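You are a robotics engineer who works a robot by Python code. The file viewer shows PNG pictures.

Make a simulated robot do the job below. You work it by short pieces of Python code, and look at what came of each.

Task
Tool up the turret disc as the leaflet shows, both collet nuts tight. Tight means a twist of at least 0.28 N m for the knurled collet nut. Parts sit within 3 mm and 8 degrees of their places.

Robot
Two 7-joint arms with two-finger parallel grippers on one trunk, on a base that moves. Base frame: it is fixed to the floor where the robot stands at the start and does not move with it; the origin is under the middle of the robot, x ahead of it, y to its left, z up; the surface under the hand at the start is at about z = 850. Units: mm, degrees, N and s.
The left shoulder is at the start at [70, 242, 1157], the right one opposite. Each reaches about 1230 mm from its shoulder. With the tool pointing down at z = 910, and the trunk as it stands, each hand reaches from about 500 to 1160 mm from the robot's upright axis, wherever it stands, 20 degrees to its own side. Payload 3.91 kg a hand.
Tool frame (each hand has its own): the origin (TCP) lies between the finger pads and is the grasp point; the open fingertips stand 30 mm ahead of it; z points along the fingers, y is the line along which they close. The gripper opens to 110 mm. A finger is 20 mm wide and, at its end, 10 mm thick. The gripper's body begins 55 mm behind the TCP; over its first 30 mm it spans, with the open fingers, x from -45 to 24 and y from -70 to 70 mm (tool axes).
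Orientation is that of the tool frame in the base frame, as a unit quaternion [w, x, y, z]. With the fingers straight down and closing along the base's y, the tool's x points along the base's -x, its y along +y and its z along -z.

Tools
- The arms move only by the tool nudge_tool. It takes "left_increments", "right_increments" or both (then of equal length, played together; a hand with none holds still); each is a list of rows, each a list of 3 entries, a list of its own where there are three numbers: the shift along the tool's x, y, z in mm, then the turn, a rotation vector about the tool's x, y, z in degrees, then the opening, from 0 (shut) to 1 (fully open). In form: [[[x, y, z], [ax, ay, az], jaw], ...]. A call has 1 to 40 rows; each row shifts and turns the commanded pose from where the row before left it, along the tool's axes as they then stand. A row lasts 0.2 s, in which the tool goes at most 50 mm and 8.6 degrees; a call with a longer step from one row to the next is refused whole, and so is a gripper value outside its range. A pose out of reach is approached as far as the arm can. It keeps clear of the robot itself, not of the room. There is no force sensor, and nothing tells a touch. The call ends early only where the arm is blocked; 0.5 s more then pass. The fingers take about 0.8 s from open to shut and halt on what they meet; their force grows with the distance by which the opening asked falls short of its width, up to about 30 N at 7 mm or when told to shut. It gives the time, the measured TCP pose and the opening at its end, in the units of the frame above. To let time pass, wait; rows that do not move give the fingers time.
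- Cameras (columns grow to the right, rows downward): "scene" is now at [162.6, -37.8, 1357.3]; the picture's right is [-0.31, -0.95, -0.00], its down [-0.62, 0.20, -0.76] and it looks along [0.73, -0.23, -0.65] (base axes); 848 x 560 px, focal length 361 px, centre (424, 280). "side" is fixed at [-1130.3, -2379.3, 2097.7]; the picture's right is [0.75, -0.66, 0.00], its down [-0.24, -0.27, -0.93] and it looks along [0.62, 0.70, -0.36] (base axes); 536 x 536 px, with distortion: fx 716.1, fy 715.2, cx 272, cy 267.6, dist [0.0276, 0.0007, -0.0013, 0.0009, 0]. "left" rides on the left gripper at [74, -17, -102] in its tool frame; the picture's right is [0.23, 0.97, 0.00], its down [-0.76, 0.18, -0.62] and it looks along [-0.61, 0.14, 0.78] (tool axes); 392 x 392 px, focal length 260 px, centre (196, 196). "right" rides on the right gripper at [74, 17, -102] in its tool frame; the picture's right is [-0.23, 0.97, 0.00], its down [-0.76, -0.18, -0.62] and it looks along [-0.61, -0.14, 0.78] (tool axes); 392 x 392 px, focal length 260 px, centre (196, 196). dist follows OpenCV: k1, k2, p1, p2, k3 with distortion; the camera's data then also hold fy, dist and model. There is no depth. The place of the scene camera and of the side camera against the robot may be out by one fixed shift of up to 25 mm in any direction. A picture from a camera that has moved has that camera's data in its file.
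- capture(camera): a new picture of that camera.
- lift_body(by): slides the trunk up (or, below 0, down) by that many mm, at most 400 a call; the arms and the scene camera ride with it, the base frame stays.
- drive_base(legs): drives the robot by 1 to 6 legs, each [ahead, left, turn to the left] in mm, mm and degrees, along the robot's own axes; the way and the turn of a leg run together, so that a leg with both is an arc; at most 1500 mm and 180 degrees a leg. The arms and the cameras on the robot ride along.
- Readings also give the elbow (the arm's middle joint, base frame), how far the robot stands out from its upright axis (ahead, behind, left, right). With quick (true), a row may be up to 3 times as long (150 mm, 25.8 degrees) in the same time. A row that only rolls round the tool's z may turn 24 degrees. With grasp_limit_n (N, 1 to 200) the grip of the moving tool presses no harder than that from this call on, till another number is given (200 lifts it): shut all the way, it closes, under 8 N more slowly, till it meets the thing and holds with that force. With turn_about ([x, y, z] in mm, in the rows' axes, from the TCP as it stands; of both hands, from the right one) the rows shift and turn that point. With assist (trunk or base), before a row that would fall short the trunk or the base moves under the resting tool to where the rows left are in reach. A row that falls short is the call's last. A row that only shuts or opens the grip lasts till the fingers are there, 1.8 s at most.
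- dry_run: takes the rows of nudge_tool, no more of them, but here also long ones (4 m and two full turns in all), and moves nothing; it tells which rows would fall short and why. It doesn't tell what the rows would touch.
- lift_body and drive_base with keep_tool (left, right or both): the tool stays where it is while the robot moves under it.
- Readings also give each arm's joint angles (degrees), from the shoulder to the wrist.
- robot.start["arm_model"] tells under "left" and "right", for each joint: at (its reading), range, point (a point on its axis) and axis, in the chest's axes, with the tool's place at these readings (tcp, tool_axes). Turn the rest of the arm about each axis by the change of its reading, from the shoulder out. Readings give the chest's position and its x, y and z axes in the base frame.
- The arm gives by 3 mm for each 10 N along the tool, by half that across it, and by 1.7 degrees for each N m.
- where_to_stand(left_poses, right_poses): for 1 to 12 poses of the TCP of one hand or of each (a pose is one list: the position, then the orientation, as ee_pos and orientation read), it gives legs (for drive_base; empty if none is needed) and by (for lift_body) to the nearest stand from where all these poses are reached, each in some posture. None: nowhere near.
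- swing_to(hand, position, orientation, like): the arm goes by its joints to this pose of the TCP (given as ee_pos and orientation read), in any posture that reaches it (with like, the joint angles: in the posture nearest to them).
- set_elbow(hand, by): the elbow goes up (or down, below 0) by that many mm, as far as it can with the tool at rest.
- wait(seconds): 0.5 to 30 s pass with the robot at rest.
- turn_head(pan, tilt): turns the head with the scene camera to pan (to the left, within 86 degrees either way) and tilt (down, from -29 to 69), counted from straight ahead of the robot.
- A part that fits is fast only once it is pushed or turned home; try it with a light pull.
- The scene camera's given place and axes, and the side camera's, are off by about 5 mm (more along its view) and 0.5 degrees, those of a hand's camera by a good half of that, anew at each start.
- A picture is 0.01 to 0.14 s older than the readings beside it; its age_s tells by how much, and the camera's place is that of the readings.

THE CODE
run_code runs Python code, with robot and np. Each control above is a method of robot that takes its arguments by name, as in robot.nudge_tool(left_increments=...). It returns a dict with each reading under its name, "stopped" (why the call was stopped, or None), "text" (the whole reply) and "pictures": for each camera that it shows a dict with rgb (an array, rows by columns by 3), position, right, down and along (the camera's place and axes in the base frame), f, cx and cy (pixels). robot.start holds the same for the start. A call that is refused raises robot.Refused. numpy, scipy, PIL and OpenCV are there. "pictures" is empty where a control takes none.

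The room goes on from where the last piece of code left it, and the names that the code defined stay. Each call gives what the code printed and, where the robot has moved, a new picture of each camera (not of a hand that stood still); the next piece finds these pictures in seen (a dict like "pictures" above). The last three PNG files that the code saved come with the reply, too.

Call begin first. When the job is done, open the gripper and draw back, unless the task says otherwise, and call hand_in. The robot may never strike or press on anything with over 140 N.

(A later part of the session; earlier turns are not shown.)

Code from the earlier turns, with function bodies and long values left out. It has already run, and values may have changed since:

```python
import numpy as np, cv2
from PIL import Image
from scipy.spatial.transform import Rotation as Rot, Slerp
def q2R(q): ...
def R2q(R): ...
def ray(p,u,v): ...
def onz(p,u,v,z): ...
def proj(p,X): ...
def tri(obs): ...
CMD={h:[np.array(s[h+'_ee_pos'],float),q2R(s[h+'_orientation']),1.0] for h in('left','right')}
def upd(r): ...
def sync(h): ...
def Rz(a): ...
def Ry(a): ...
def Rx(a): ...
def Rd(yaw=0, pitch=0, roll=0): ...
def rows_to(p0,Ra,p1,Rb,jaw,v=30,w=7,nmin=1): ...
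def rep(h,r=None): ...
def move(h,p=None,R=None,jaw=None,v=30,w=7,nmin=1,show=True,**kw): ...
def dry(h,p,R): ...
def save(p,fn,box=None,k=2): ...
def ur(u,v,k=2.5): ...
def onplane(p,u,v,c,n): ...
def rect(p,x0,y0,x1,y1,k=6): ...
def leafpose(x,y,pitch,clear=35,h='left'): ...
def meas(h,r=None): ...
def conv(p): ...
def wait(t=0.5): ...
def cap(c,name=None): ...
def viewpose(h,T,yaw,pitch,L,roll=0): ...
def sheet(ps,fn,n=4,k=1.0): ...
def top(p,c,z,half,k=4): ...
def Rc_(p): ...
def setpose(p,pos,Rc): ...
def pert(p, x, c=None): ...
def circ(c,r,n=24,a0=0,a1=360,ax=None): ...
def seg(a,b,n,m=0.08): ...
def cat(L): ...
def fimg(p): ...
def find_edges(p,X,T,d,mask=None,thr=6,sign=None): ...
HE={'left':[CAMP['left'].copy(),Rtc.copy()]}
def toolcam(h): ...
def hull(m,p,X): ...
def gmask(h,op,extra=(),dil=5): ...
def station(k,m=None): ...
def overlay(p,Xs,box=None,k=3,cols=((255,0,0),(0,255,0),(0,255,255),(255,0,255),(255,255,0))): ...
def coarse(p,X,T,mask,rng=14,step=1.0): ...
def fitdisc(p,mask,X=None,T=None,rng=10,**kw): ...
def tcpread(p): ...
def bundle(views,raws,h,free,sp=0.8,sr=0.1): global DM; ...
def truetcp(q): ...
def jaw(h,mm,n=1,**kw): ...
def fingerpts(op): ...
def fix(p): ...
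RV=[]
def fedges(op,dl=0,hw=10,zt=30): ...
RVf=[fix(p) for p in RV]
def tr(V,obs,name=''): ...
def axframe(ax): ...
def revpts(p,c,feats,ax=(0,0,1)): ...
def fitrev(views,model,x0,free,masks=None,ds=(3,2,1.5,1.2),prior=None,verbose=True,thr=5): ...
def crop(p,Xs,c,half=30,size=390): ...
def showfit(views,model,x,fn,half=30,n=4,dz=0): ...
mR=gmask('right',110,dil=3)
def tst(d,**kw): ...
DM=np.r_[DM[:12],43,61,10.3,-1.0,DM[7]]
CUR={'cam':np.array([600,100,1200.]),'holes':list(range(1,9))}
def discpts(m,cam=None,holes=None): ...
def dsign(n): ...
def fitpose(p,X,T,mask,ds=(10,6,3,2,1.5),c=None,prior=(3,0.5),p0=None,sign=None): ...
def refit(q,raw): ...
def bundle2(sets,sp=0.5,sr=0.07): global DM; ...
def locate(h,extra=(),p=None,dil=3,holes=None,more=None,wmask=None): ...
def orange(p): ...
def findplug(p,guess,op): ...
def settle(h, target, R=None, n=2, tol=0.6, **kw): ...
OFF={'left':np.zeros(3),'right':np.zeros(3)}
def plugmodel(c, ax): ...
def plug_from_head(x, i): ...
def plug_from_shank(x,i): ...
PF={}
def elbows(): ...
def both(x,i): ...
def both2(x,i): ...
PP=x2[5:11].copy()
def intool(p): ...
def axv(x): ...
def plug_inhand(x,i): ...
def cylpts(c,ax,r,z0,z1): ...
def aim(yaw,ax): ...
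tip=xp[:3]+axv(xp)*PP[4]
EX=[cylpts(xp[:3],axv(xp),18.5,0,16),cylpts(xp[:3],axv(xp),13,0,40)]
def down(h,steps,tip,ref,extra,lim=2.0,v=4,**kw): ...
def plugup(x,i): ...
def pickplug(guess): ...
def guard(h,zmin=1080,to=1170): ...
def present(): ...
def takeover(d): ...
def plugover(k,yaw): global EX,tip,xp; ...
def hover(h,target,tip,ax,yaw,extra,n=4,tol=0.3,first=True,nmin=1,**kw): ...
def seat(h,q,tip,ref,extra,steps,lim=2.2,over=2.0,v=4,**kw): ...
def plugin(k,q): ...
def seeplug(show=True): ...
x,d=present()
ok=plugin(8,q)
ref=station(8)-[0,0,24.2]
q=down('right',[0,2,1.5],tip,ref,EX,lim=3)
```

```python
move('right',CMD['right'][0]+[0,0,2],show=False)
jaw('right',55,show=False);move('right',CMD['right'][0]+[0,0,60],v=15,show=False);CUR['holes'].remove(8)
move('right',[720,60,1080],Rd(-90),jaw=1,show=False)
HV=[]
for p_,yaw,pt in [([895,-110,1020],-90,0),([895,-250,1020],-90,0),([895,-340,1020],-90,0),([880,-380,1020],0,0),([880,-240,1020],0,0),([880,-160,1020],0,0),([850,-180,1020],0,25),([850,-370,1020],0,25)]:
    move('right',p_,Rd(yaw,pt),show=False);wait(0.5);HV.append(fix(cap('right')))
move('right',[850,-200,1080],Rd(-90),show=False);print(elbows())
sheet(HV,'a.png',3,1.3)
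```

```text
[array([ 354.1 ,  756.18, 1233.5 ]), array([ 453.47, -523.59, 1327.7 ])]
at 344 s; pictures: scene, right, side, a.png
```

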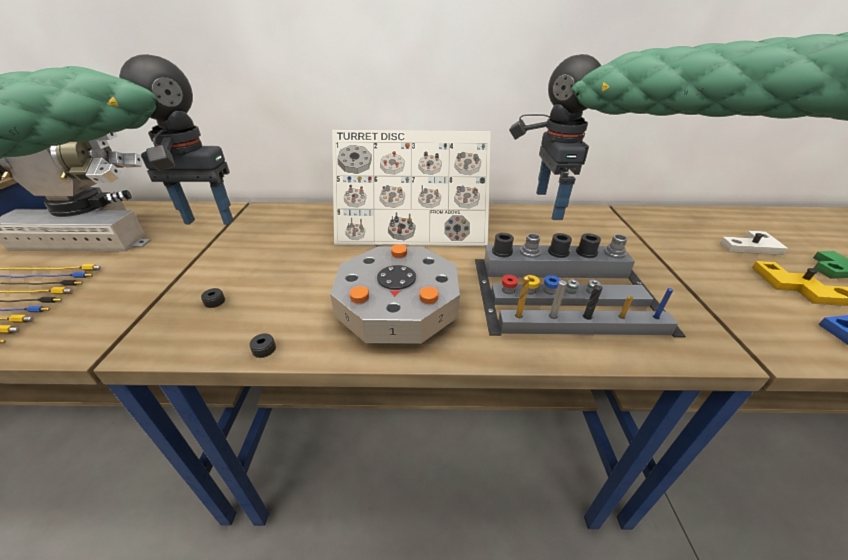

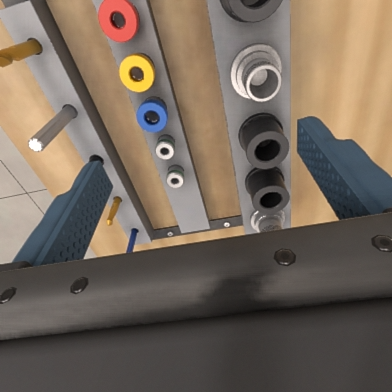

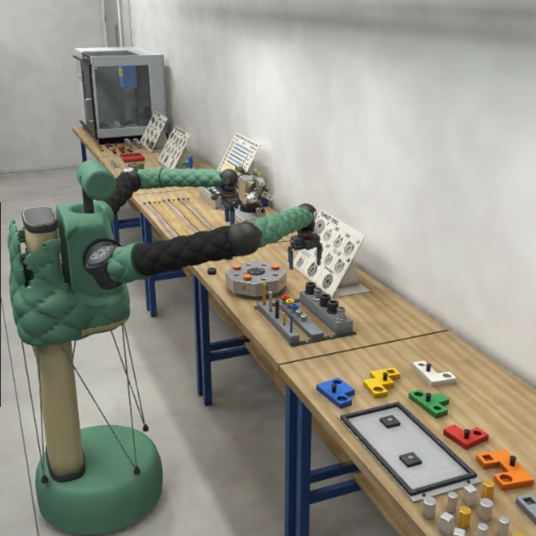

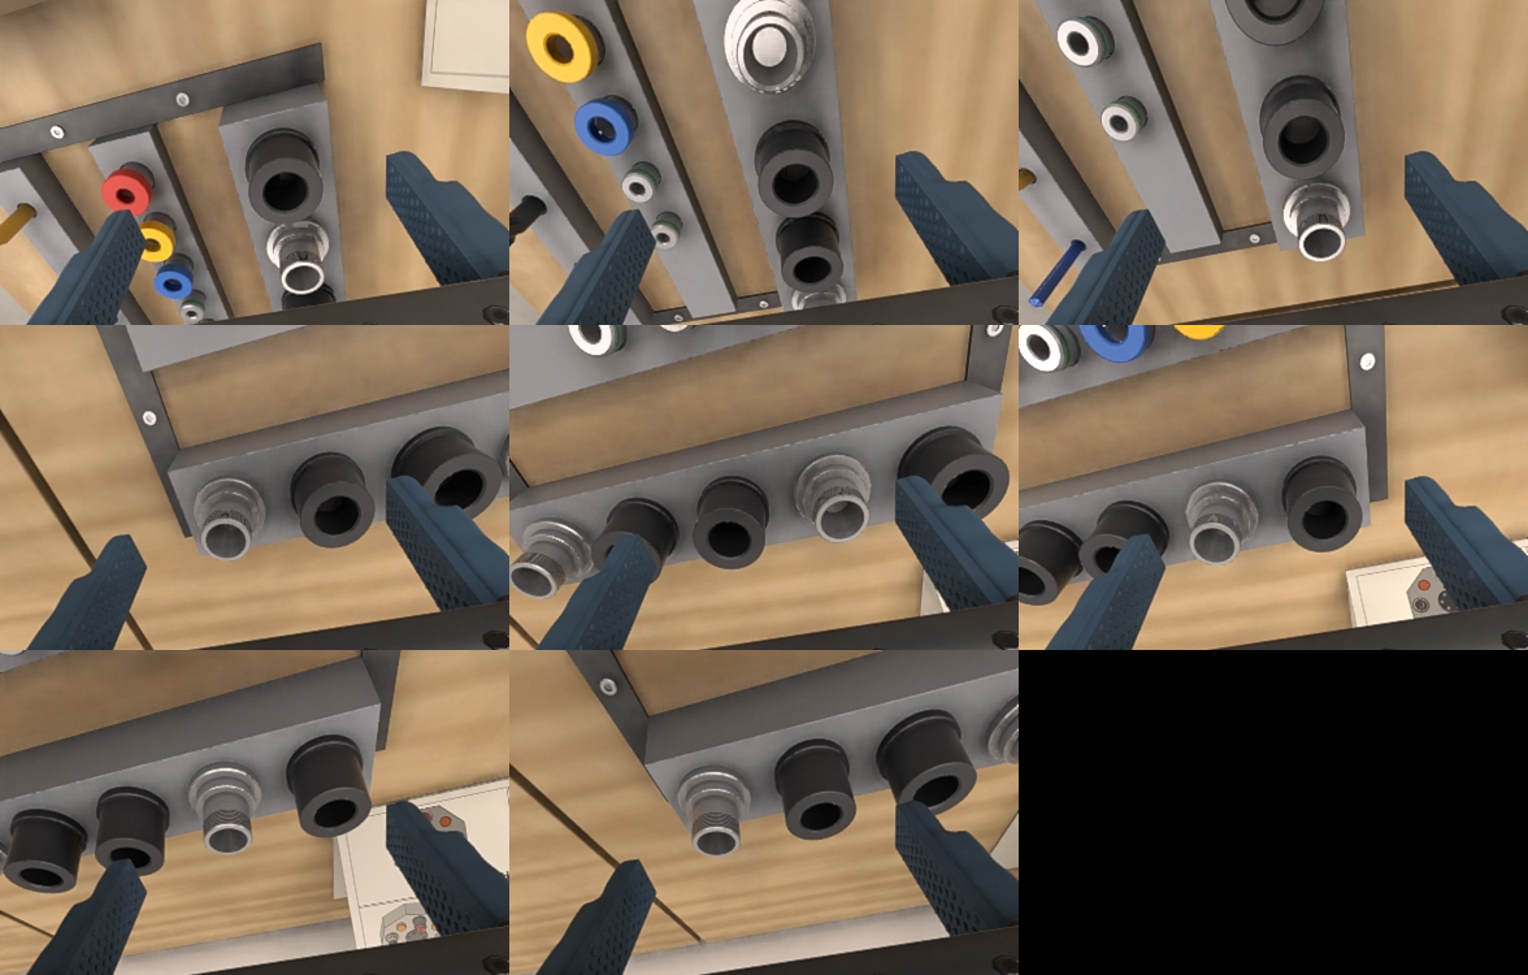

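```python
def holder(x,i):
    cx,cy,zt,R,rb,Rf,hf,hb=x  # top z, body R, bore r, flange R, depth of flange top, depth of flange bottom
    return [cx,cy,zt],[('ring',R,-0.8,95,265,16),('ring',R-0.8,0,-70,70,10),('ring',rb,0,0,360,24),('sil',R,-hf+8,R,-2,8),('ring',Rf,-hb,-60,60,12),('ring',Rf,-hf-1,-60,60,8)],(0,0,1)
H0=[906.4,-135,937,21.5,12.5,24.5,37,43]
V=[HV[i] for i in(0,5,6)]+[RVf[0],RVf[6]]
xhA=fitrev(V,holder,H0,range(8),[mR]*5,thr=3,ds=(4,3,2,1.5,1.2));showfit(V[:4],holder,xhA,'a.png',48)
def chuck(x,i):
    cx,cy,zt,R,rb,Rf,hf,hb,R2,h2=x
    return [cx,cy,zt],[('ring',R,-0.8,95,265,16),('ring',rb,0,0,360,24),('sil',R,-h2+12,R,-2,8),('ring',Rf,-hb,-80,80,14),('ring',Rf,-hf-1,-60,60,8),('ring',R2,-h2,-70,70,10)],(0,0,1)
V=[HV[i] for i in(0,4,5,6)]
xcA=fitrev(V,chuck,[906.5,-203.5,938,14.5,12,24.5,38,44,19.5,30],range(10),[mR]*4,thr=3,ds=(4,3,2,1.5,1.2));showfit(V,chuck,xcA,'b.png',42)
```

```text
fit [ 905.84 -134.92  940.7    22.29   12.7    23.91   40.73   41.71] n 404 of 430 mad 0.79
fit [ 905.79 -202.93  944.26   12.78   12.23   24.44   36.75   37.7    19.28   36.66] n 301 of 352 mad 0.44
at 344 s; pictures: a.png, b.png
```

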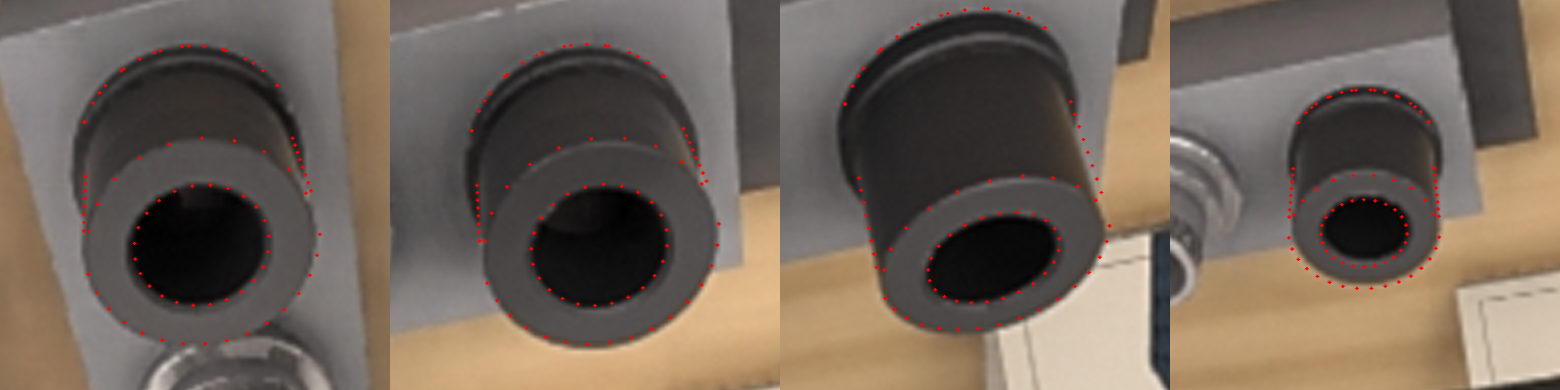

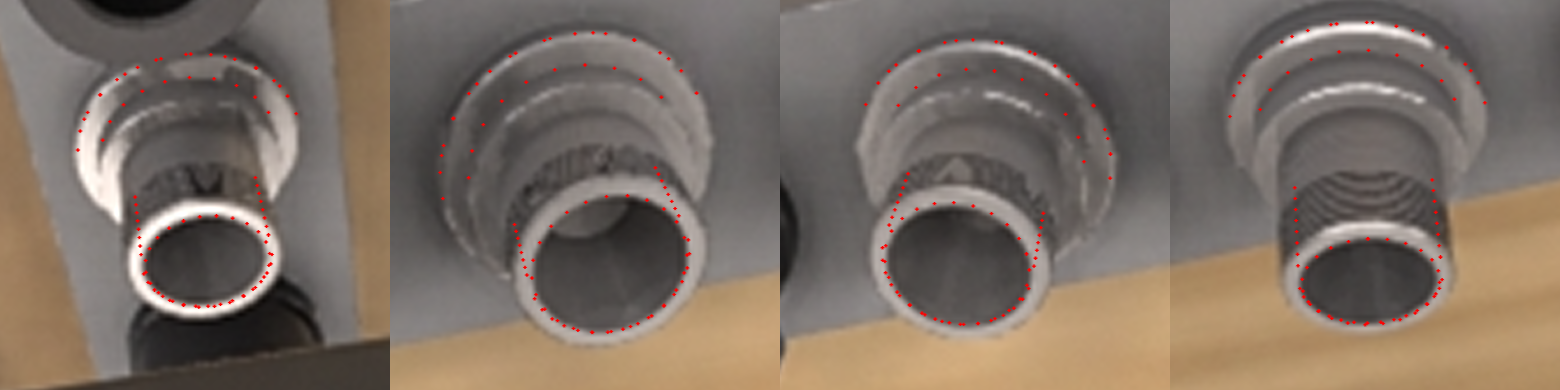

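```python
RVf=[fix(p) for p in RV]
def holder(x,i):
    cx,cy,zt,R,rb,Rf,hf,hb=x
    return [cx,cy,zt],[('ring',R,-0.5,95,265,16),('ring',R-0.5,0,-70,70,10),('ring',rb,0,-100,100,14),('ring',rb-0.5,-0.5,110,250,10),('sil',R,-hf+8,R,-2,8),('ring',Rf,-hb,-70,70,14)],(0,0,1)
V=[HV[i] for i in(0,5,6)]+[RVf[0]]
xhA=fitrev(V,holder,[905.8,-135,942,21.7,12.7,24.5,39,45],[0,1,2,3,4,5,7],[mR]*5,thr=3,ds=(3,2,1.5,1.2));showfit(V[:4],holder,xhA,'a.png',48)
V=[HV[i] for i in(1,4,7,6)]
xhB=fitrev(V,holder,np.r_[906,-271.5,xhA[2:]],[0,1,2,3,4,5,7],[mR]*5,thr=3,ds=(3,2,1.5,1.2))
V=[HV[i] for i in(1,2,3,7)]
xhC=fitrev(V,holder,np.r_[906,-340,xhA[2:]],[0,1,2,3,4,5,7],[mR]*5,thr=3,ds=(3,2,1.5,1.2));showfit(V[:4],holder,xhC,'c.png',48)
def chuck(x,i):
    cx,cy,zt,R,rb,Rf,hf,hb,R2,h2=x
    return [cx,cy,zt],[('ring',R,-0.5,95,265,16),('ring',R-0.5,0,-70,70,10),('ring',rb,0,0,360,24),('sil',R,-14,R,-2,5),('ring',Rf,-hf,-80,80,14),('ring',R2,-h2,-70,70,10)],(0,0,1)
V=[HV[i] for i in(0,4,5,6)]
xcA=fitrev(V,chuck,[905.8,-202.9,944.2,15,12.2,24.4,37.3,44,19.3,36.7],[0,1,2,3,4,5,6,8,9],[mR]*4,thr=3,ds=(2,1.5,1.2));showfit(V,chuck,xcA,'b.png',42)
V=[HV[i] for i in(2,3,7)]
xcB=fitrev(V,chuck,np.r_[905.8,-408,xcA[2:]],[0,1,2,3,4],[mR]*4,thr=3,ds=(3,2,1.5,1.2))
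```

```text
fit [ 905.62 -134.99  941.45   22.12   12.93   24.22   39.     41.12] n 305 of 320 mad 0.72
fit [ 905.63 -270.74  941.66   22.12   12.91   24.38   39.     40.74] n 264 of 320 mad 0.53
fit [ 905.7  -338.5   941.37   22.09   13.03   24.72   39.     40.52] n 301 of 320 mad 0.6
fit [ 905.53 -202.8   944.1    15.05   12.15   24.25   37.48   44.     19.49   35.88] n 289 of 336 mad 0.56
fit [ 905.63 -406.48  943.81   12.49   12.11   24.25   37.48   44.     19.49   35.88] n 243 of 252 mad 0.41
at 344 s; pictures: a.png, c.png, b.png
```

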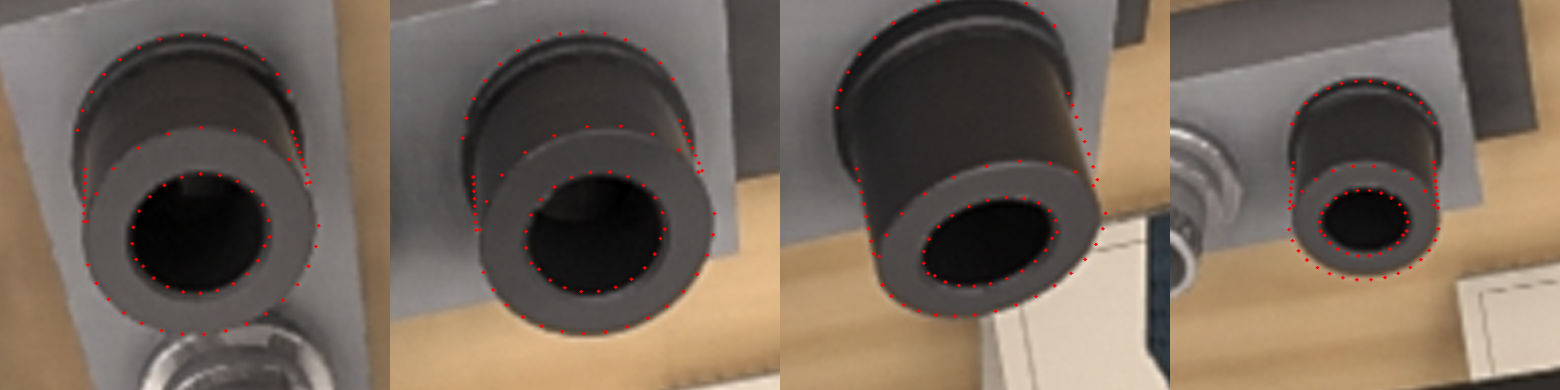

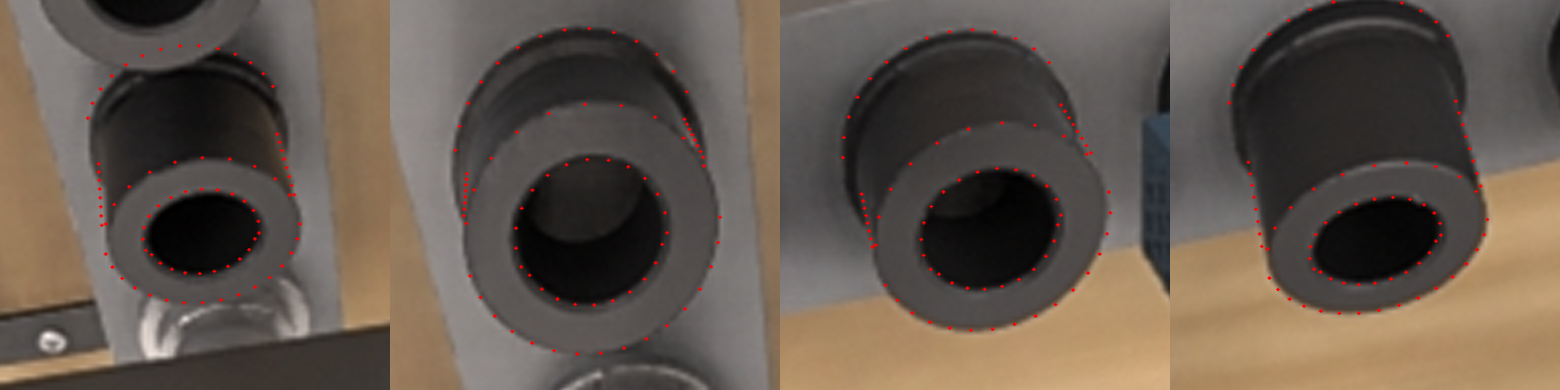

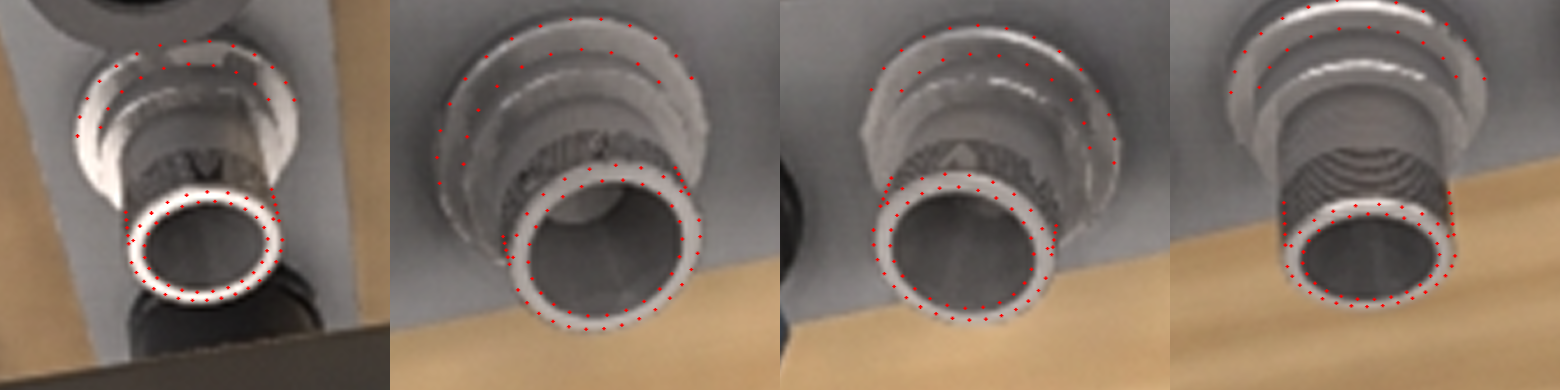

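```python
HOLD=np.array([0,0,941.5,22.1,12.9,24.3,39,40.8])
def pick(h,model,x0,ztcp,yaw,op,ztop,lift,grip=0,zsafe=1060,dobs=12,tolc=1.0,thr=3,half=55,vlift=6,**kw):
    x=np.array(x0,float);R=Rd(yaw)
    move(h,[x[0],x[1],zsafe],R,jaw=op/110,show=False)
    move(h,np.array([x[0],x[1],ztop+30+dobs])+OFF[h],v=20,show=False);wait(0.5)
    D=[]
    for i in range(2):
        p=fix(cap(h));m=gmask(h,op,dil=2)
        x=fitrev([p],model,x,[0,1],[m],ds=(5,3,2,1.5),thr=thr,verbose=False)
        if np.linalg.norm(x[:2]-np.array(x0)[:2])>3: print('part is not where expected',x[:2]);showfit([p],model,x,'a.png',half);return None
        D.append(np.r_[p['T'][0][:2]-x[:2]+np.array(x0)[:2],p['T'][0][2]]-CMD[h][0])
        if i==0: move(h,np.r_[np.array(x0)[:2],ztop+30+dobs-3]-D[0],show=False)
    Dm=0.35*D[0]+0.65*D[1];T0=np.r_[np.array(x0)[:2],ztcp]
    move(h,T0-Dm,v=8,show=False)
    for i in range(4):
        p=fix(cap(h));x=fitrev([p],model,x,[0,1],[m],ds=(4,3,2,1.5),thr=thr,verbose=False);t=p['T'][0]
        e=np.r_[t[:2]-x[:2],t[2]-ztcp];print(' part',x[:2],'tcp-part',e)
        if np.abs(e[:2]).max()<tolc and abs(e[2])<1.2: break
        if i==3 or np.abs(e).max()>4: print('off centre');showfit([p],model,x,'a.png',half);return None
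        move(h,CMD[h][0]-0.7*e,show=False)
    showfit([p],model,x,'a.png',half)
    jaw(h,grip,show=False,**kw);p=fix(cap(h));t=p['T'][0];print(' gripped at',t,'open',p['open']);g=p
    z0=t[2]-CMD[h][0][2];OFF[h]=np.clip(CMD[h][0]-t,-3,3)
    for dz in(6,lift-6):
        move(h,CMD[h][0]+[0,0,dz],v=vlift,show=False);p=fix(cap(h));lag=p['T'][0][2]-CMD[h][0][2]-z0;print(' lift lag %.1f open %.1f'%(lag,p['open']))
        if lag<-3.5: print('held back');return None
    return g
g=pick('right',holder,np.r_[905.6,-135,HOLD[2:]],945.5,-90,60,941.5,75)
p=cap('right');save(p,'b.png',(100,40,300,240),4.5)
```

```text
part [ 905.36 -134.93] tcp-part [-0.85 -1.54  2.42]
 part [ 906.03 -134.69] tcp-part [-0.63 -0.79 -0.3 ]
 gripped at [ 905.6 -135.5  944.8] open 44.0
 lift lag 0.0 open 44.0
 lift lag 2.0 open 44.0
at 354 s; pictures: scene, right, side, a.png, b.png
```

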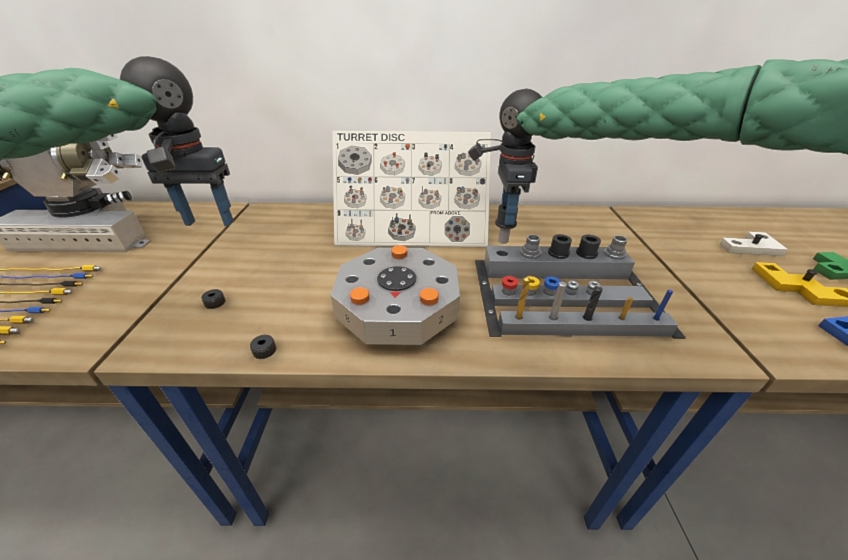

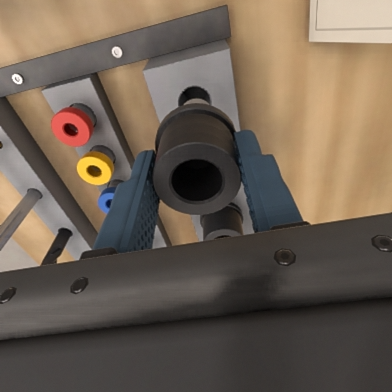

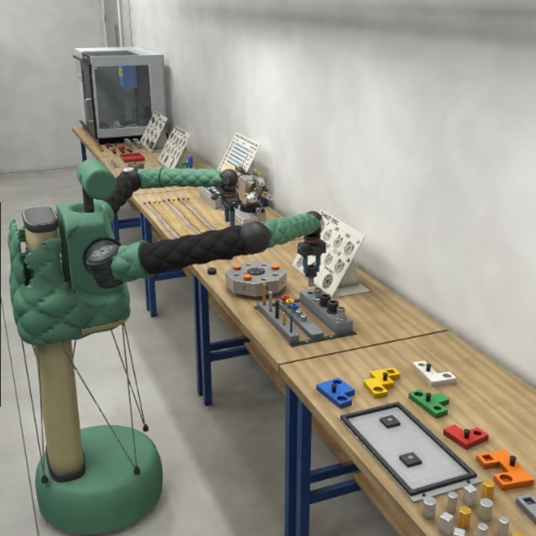

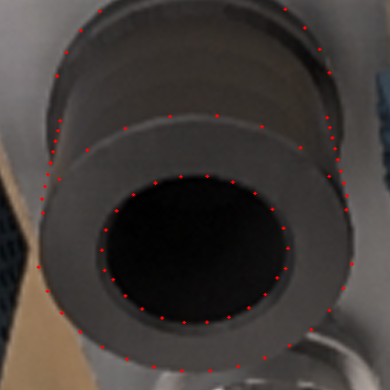

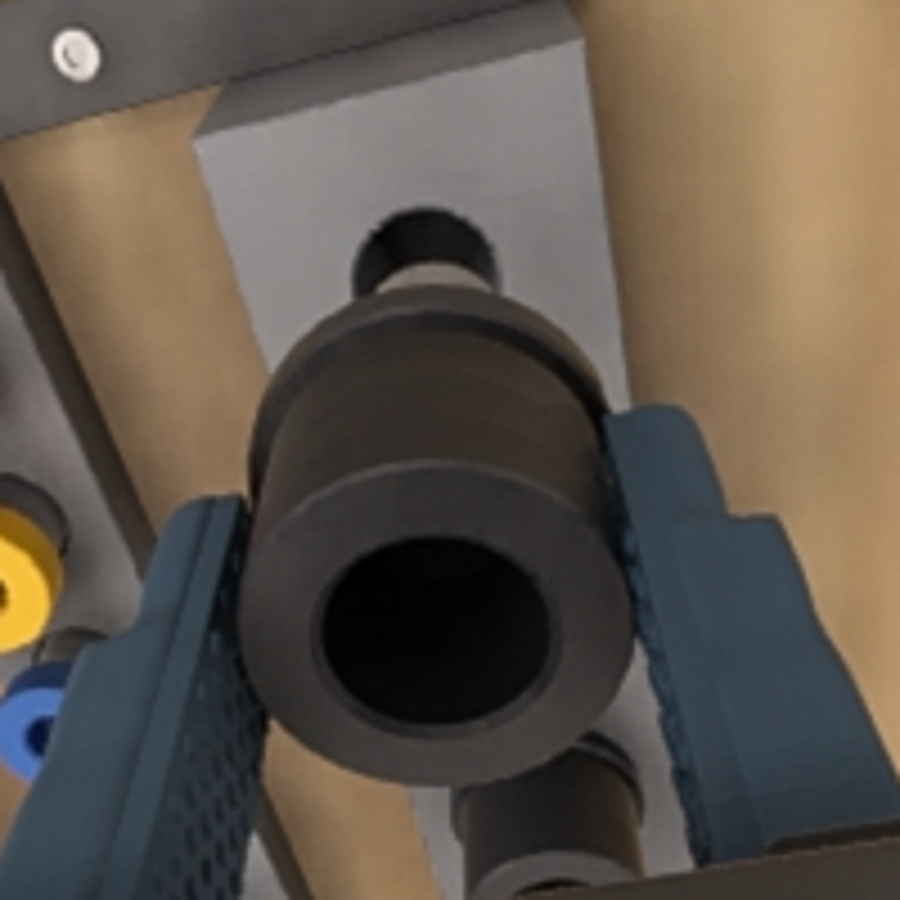

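```python
def viewpose2(h,T,R,L):
    d=R@np.array([-0.33,0.075 if h=='left' else -0.075,1.0]);d/=np.linalg.norm(d)
    return np.array(T)-d*L-R@HE[h][0]
move('right',[905.6,-135,1100],show=False)
move('right',[780,90,1130],Rd(0),show=False)
RO=Rd(0,0,-75);po=viewpose2('left',[780,90,1070],RO,215);print(po,dry('left',po,RO))
move('left',po+[0,120,20],RO,show=False);guard('left',1060,1120);move('left',po,RO);print(elbows())
wait(0.5);pl=fix(cap('left'));pr=fix(cap('right'))
save(pl,'a.png',(60,0,330,230),4)
```

```text
[ 779.76  191.69 1096.64] every row is in reach
left t 363.5 pos [ 780.09  191.4  1095.6 ] err [ 0.32 -0.29 -1.04] rot [ 0.13  0.25 -0.19] open 60.5 J [81.2, 54.4, -79.1, 103.0, -30.7, 46.2, -157.9] stop None
[array([ 406.5 ,  718.59, 1114.4 ]), array([ 543.5 , -365.78, 1340.4 ])]
at 364 s; pictures: scene, right, left, side, a.png
```

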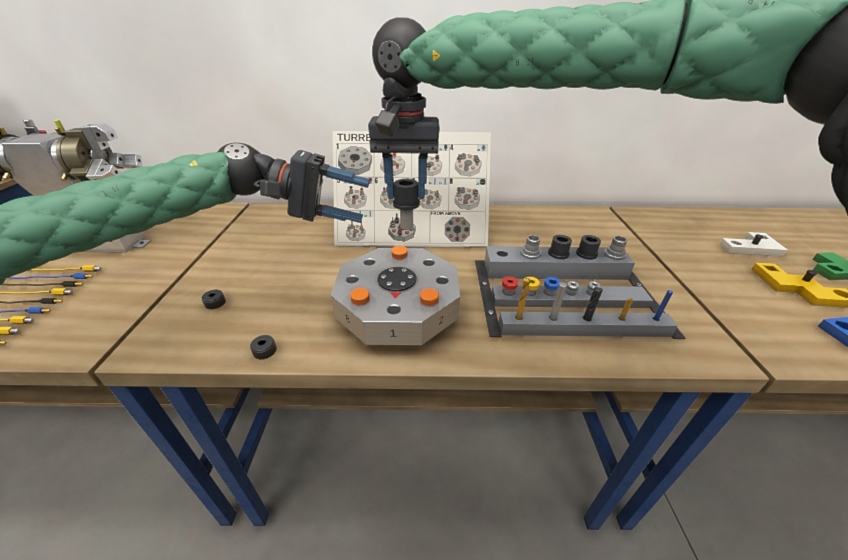

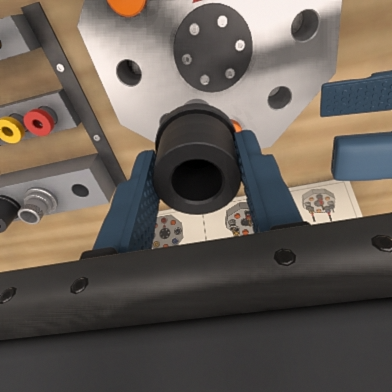

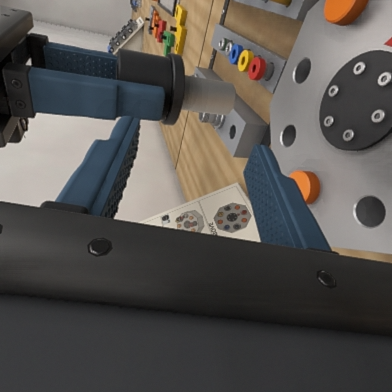

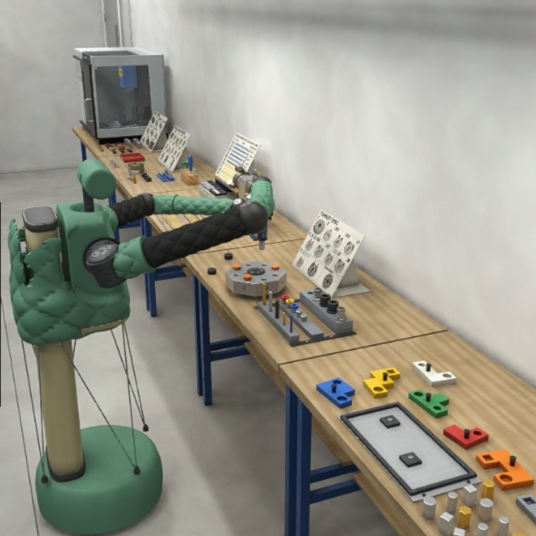

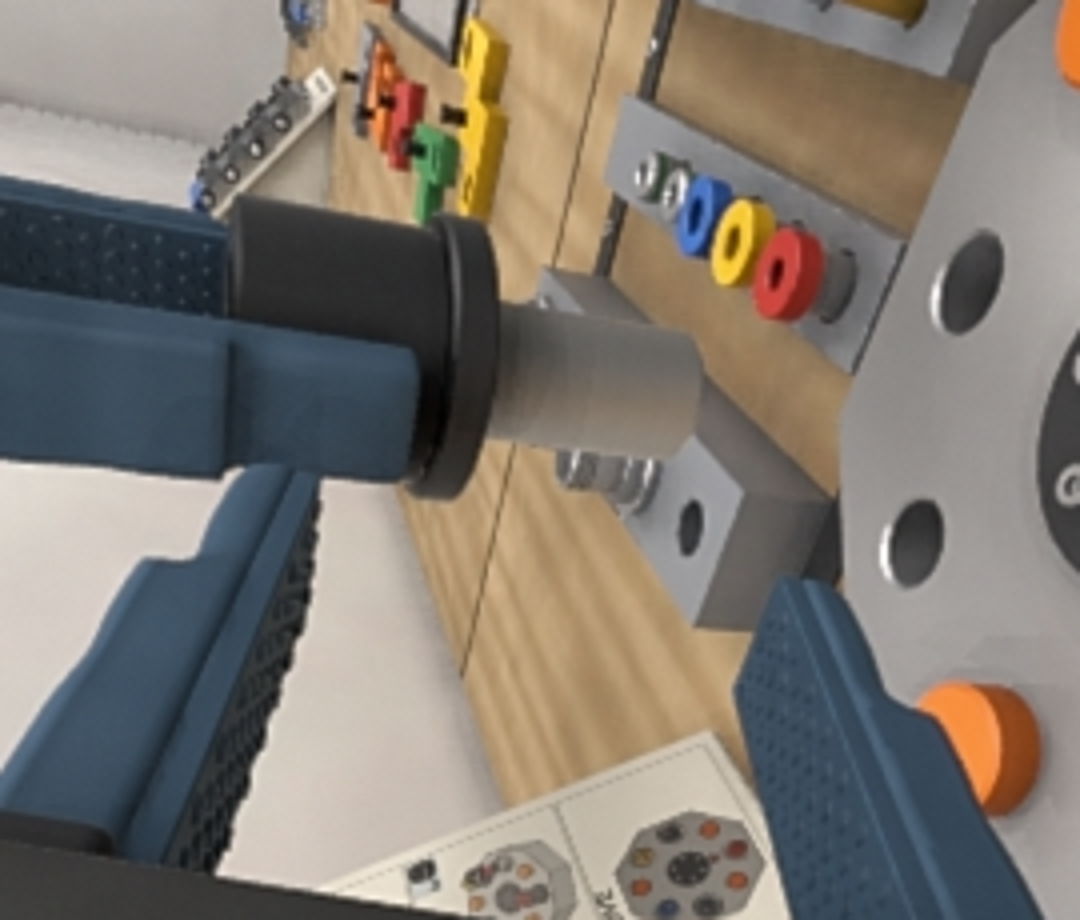

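```python
def rel(po,ph):
    t,R=ph['T'];q=setpose(po,R.T@(po['position']-t),R.T@Rc_(po));return q
def fingerboxes(op,zt=30):
    return [np.array([[x,sg*(op/2+y),z] for x in(-10.5,10.5) for y,z in((0,zt+.5),(11,zt+.5),(11,6),(16,5),(19,-55),(0,-55))],float) for sg in(-1,1)]
def sidemask(q,op,own='left',ownop=60):
    m=np.zeros((392,392),np.uint8)
    for X in fingerboxes(op):
        if np.sign(X[:,1].mean())==np.sign(q['position'][1]) or abs(q['position'][1])<op/2: hull(m,q,X)
    return (cv2.dilate(m,np.ones((5,5),np.uint8))>0)|gmask(own,ownop,dil=2)
def holder_in(x,i):
    R,rb,Rf,hb,rs,L,hf=x[5:12];c=x[:3]+(x[12:15] if i==1 else 0)
    if i==0: ft=[('ring',R-0.3,0.5,120,240,12),('ring',R-1,0,-60,60,12),('ring',rb,0.8,120,240,10),('ring',rb+0.8,0,-50,50,10),('ring',Rf,hb-0.5,-55,55,12),('ring',rs,L-2,-35,35,8)]
    else: ft=[('sil',R,2,R,hf-2,8),('sil',Rf,hf+0.5,Rf,hb-0.5,3),('ring',Rf,hb-0.5,-70,70,12),('sil',rs,hb+8,rs,L-3,10),('ring',rs-0.5,L-1,-60,60,8),('ring',R-0.5,0,-85,-40,4),('ring',R-0.5,0,40,85,4)]
    return c,ft,axv(x)
V=[intool(pr),rel(pl,pr)];M=[gmask('right',44,dil=0),sidemask(V[1],44)]
xh=fitrev(V,holder_in,[0,0,3.5,0,0,22.5,12.9,24.5,41,12.4,81,34,0,0,0],[0,1,2,3,4,5,6,7,8,9,10,12,13,14],M,prior=[1,.3,1,1,.3,1,1,1,3,1,4,.5,.5,.5],ds=(5,3,2,1.5,1.2),thr=3)
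ims=[overlay(v,[revpts(v,*holder_in(xh,i))[0]],b,5) for i,(v,b) in enumerate(zip(V,[(130,85,270,225),(105,20,245,160)]))];sheet(ims,'a.png',2)
```

```text
fit [ 0.84  0.09  2.63  0.   -0.07 21.91 12.4  24.65 41.66 12.61 87.1  34.   -1.11 -0.71  0.78] n 114 of 134 mad 0.18
at 364 s; pictures: a.png
```

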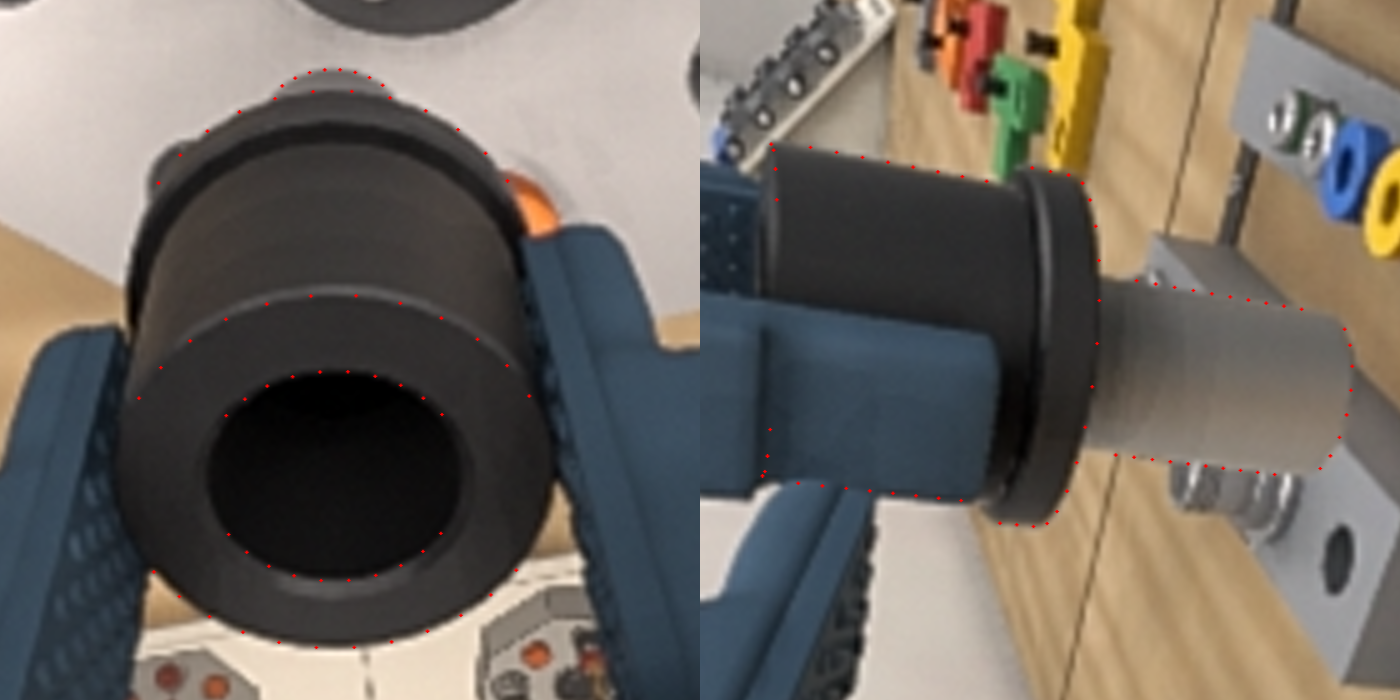

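```python
HP=xh[5:12].copy()
ZD=DM[2]
PLACED={k:[(18.3,0,16.5)] for k in(2,5,8)}
def wmask(q):
    m=np.zeros((392,392),np.uint8)
    for k,L in PLACED.items():
        for r,z0,z1 in L:
            X=cylpts(station(k),(0,0,1),r,z0,z1)
            if ((X-q['position'])@q['along']).min()>10 and np.abs(proj(q,X)).max()<5000: hull(m,q,X)
    return cv2.dilate(m,np.ones((7,7),np.uint8))>0
_loc0=locate
def locate(h,extra=(),**kw):
    kw.setdefault('wmask',wmask);return _loc0(h,extra,**kw)
def hover(h,target,tip,ax,yaw,extra,n=4,tol=0.4,first=True,nmin=2,**kw):
    R=aim(yaw,ax)
    if first: move(h,target-R@tip+OFF[h]+[0,0,2],R,show=False,v=15);wait(0.5);move(h,CMD[h][0]-[0,0,2],show=False)
    D=[]
    for i in range(n+1):
        q=locate(h,extra,**kw);t,Rt=q['true'];e=t+Rt@tip-target
        er=Rot.from_matrix(Rt@R.T).as_rotvec(degrees=True);D.append(t+Rt@tip-CMD[h][0]-CMD[h][1]@tip)
        w=0.7**np.arange(len(D))[::-1];Dm=(np.array(D)*w[:,None]).sum(0)/w.sum()
        print(' tip err',e,'tilt',er,q['fit'],'read-true',q['T'][0]-t)
        if (i>=nmin and np.abs(e[:2]).max()<tol and abs(e[2])<1.2 and np.abs(er[:2]).max()<0.4) or i==n: break
        Rn=CMD[h][1]
        if i==0 and np.abs(er[:2]).max()>=0.3: Rn=Rot.from_rotvec(-0.8*er,degrees=True).as_matrix()@Rn
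        move(h,target-Dm-Rn@tip,Rn,show=False)
    q['e']=e;q['D']=Dm;q['cmdxy']=(target-Dm-CMD[h][1]@tip)[:2];return q
def holder_hand(p,x0):
    tc=intool(p)
    x=fitrev([tc],holder_in,np.r_[x0,HP,0,0,0],range(5),[gmask('right',44,dil=0)],prior=[1,.3,1,.7,.3],ds=(3,2,1.5,1.2),thr=3)
    Image.fromarray(overlay(tc,[revpts(tc,*holder_in(x,0))[0]],(130,85,270,225),4)).save('a.png');return x
def holderin(k,yaw,x0):
    global tip,EX
    move('right',station(k)+[0,0,175],Rd(yaw),show=False)
    x=holder_hand(cap('right'),x0);ax=axv(x);tip=x[:3]+ax*HP[5]
    EX=[cylpts(x[:3],ax,25,0,42),cylpts(x[:3],ax,13,0,87)]
    q=hover('right',station(k)+[0,0,4],tip,ax,yaw,EX)
    Image.fromarray(overlay(q,[q['X']],(0,0,392,250),2.5)).save('b.png')
    q=seat('right',q,tip,station(k)-[0,0,HP[5]-HP[3]],EX,[6,4,10,12,12],lim=3)
    return q
move('left',[780,380,1130],show=False)
q=holderin(4,-45,xh[:5])
```

```text
fit [ 0.85  0.04  2.61 -0.07  0.03 21.91 12.4  24.65 41.66 12.61 87.1  34.    0.    0.    0.  ] n 60 of 64 mad 0.14
 tip err [0.38 1.4  1.33] tilt [-0.13 -0.06 -0.51] (75, 0.26) read-true [ 0.46 -0.21 -0.44]
 tip err [-0.15  0.43 -0.14] tilt [-0.17 -0.09 -0.48] (73, 0.27) read-true [ 0.42 -0.69 -0.28]
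 tip err [-0.12  0.43 -0.27] tilt [-0.18 -0.08 -0.46] (74, 0.23) read-true [ 0.41 -0.49 -0.21]
 tip err [ 0.25 -1.06  0.22] tilt [-0.17 -0.03 -0.54] (75, 0.31) read-true [-0.07 -0.98 -0.24]
 tip err [-0.54 -0.8   0.21] tilt [-0.17 -0.02 -0.49] (75, 0.28) read-true [ 0.58 -0.19  0.01]
 tip-ref [ 0.05  0.04 44.18] give [0.05 0.04 0.67] open 44.0 (73, 0.32)
 tip-ref [ 0.11 -0.22 39.95] give [ 0.11 -0.22  0.43] open 44.0 (71, 0.34)
 tip-ref [-0.06 -0.3  30.3 ] give [-0.06 -0.3   0.78] open 44.0 (67, 0.22)
 tip-ref [ 0.36 -0.17 18.16] give [ 0.36 -0.17  0.64] open 44.0 (66, 0.32)
 tip-ref [ 0.1  -0.26  6.67] give [ 0.1  -0.26  1.16] open 44.0 (62, 0.31)
 tip-ref [-0.29 -0.19  1.55] give [-0.29 -0.19  0.55] open 44.0 (63, 0.26)
 tip-ref [-0.36  0.01  0.25] give [-0.36  0.01  2.25] open 44.0 (64, 0.3)
at 377 s; pictures: scene, right, left, side, a.png, b.png
```

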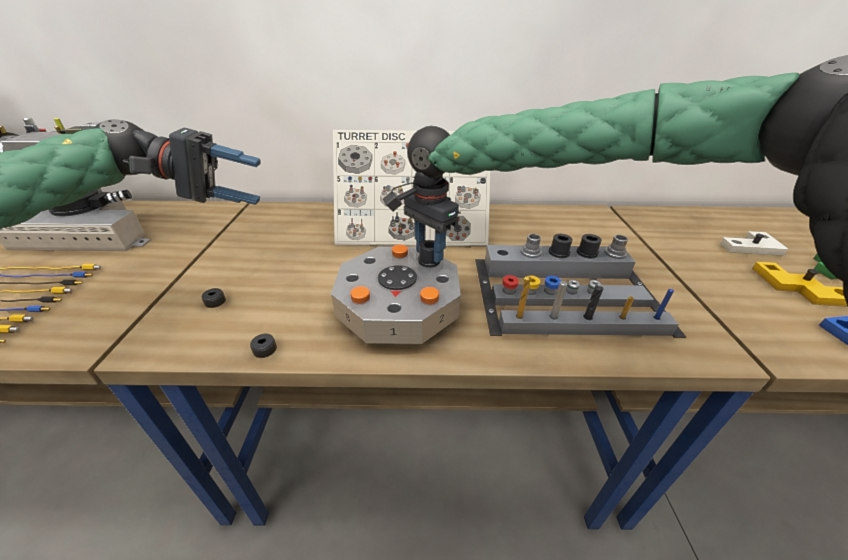

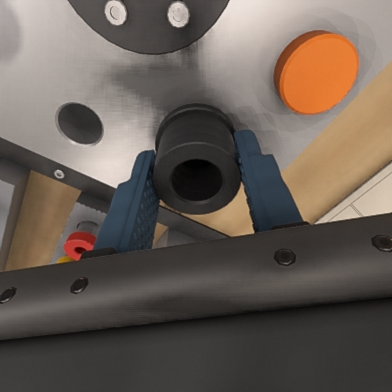

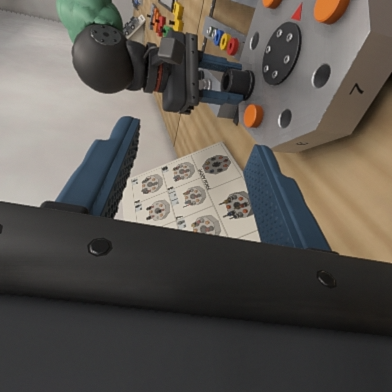

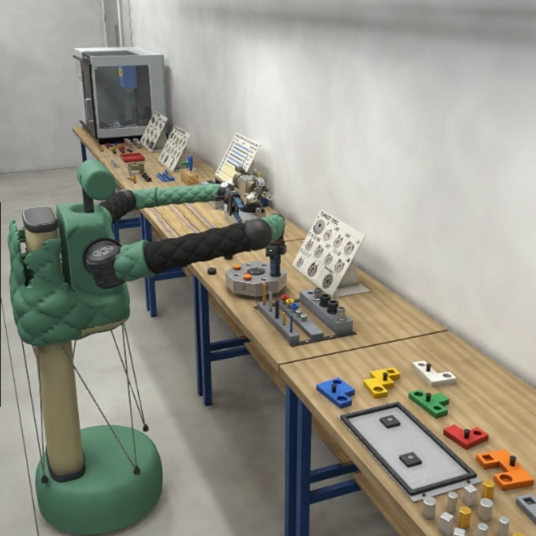

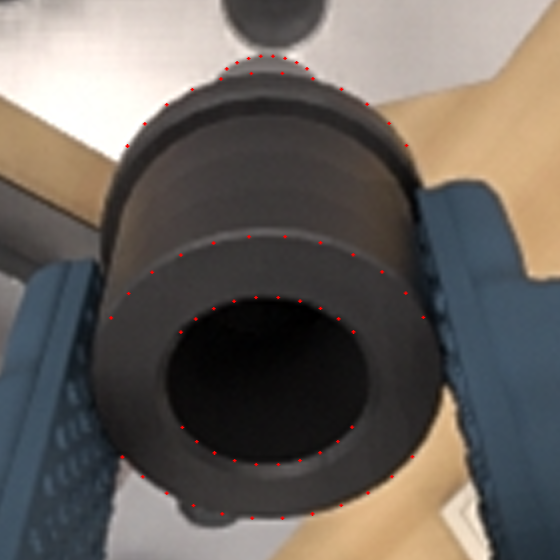

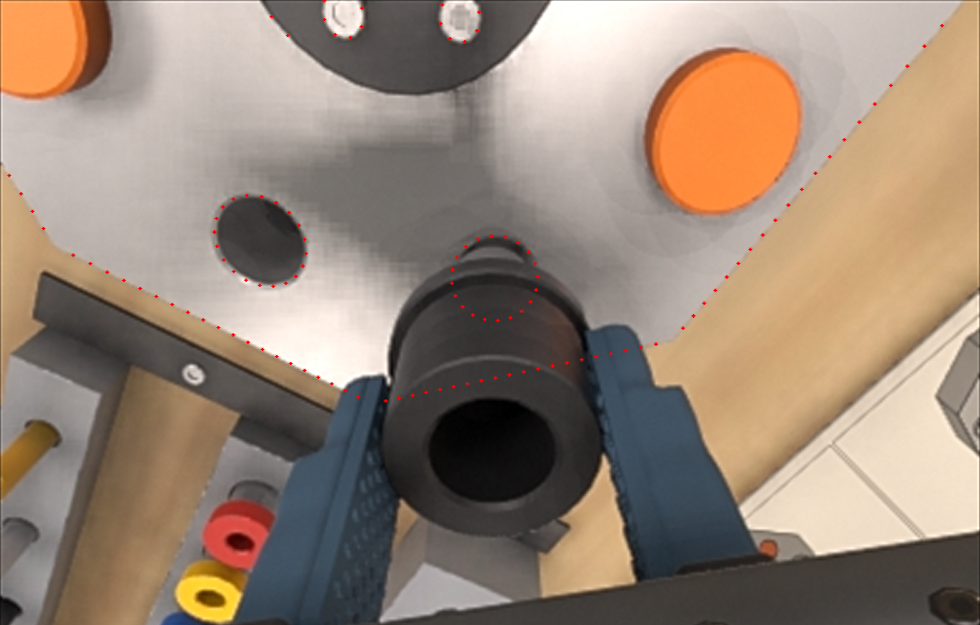

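```python
ref=station(4)-[0,0,HP[5]-HP[3]]
def probe(h,q,tip,ref,extra,overs,**kw):
    D=q['D'];xy=q['cmdxy'];zend=(ref-D-CMD[h][1]@tip)[2]
    for o in overs:
        move(h,[xy[0],xy[1],zend-o],v=3,show=False);q2=locate(h,extra,**kw);t,Rt=q2['true']
        q2['rem']=t+Rt@tip-ref;print(' over',o,'tip-ref',q2['rem'],'open',q2['open'])
    q2['D']=D;q2['cmdxy']=xy;return q2
q=probe('right',q,tip,ref,EX,[4,7,2,-1,-3,-4])
x=holder_hand(cap('right'),xh[:5])
```

```text
over 4 tip-ref [-0.35  0.02  0.25] open 44.0
 over 7 tip-ref [0.24 0.14 0.14] open 44.0
 over 2 tip-ref [0.18 0.29 0.12] open 44.0
 over -1 tip-ref [0.1 0.3 0.1] open 44.0
 over -3 tip-ref [0.13 0.26 3.02] open 44.0
 over -4 tip-ref [ 0.23 -0.24  3.55] open 44.0
fit [ 0.91  0.08  2.44  0.03 -0.04 21.91 12.4  24.65 41.66 12.61 87.1  34.    0.    0.    0.  ] n 50 of 64 mad 0.15
at 380 s; pictures: scene, right, side, a.png
```

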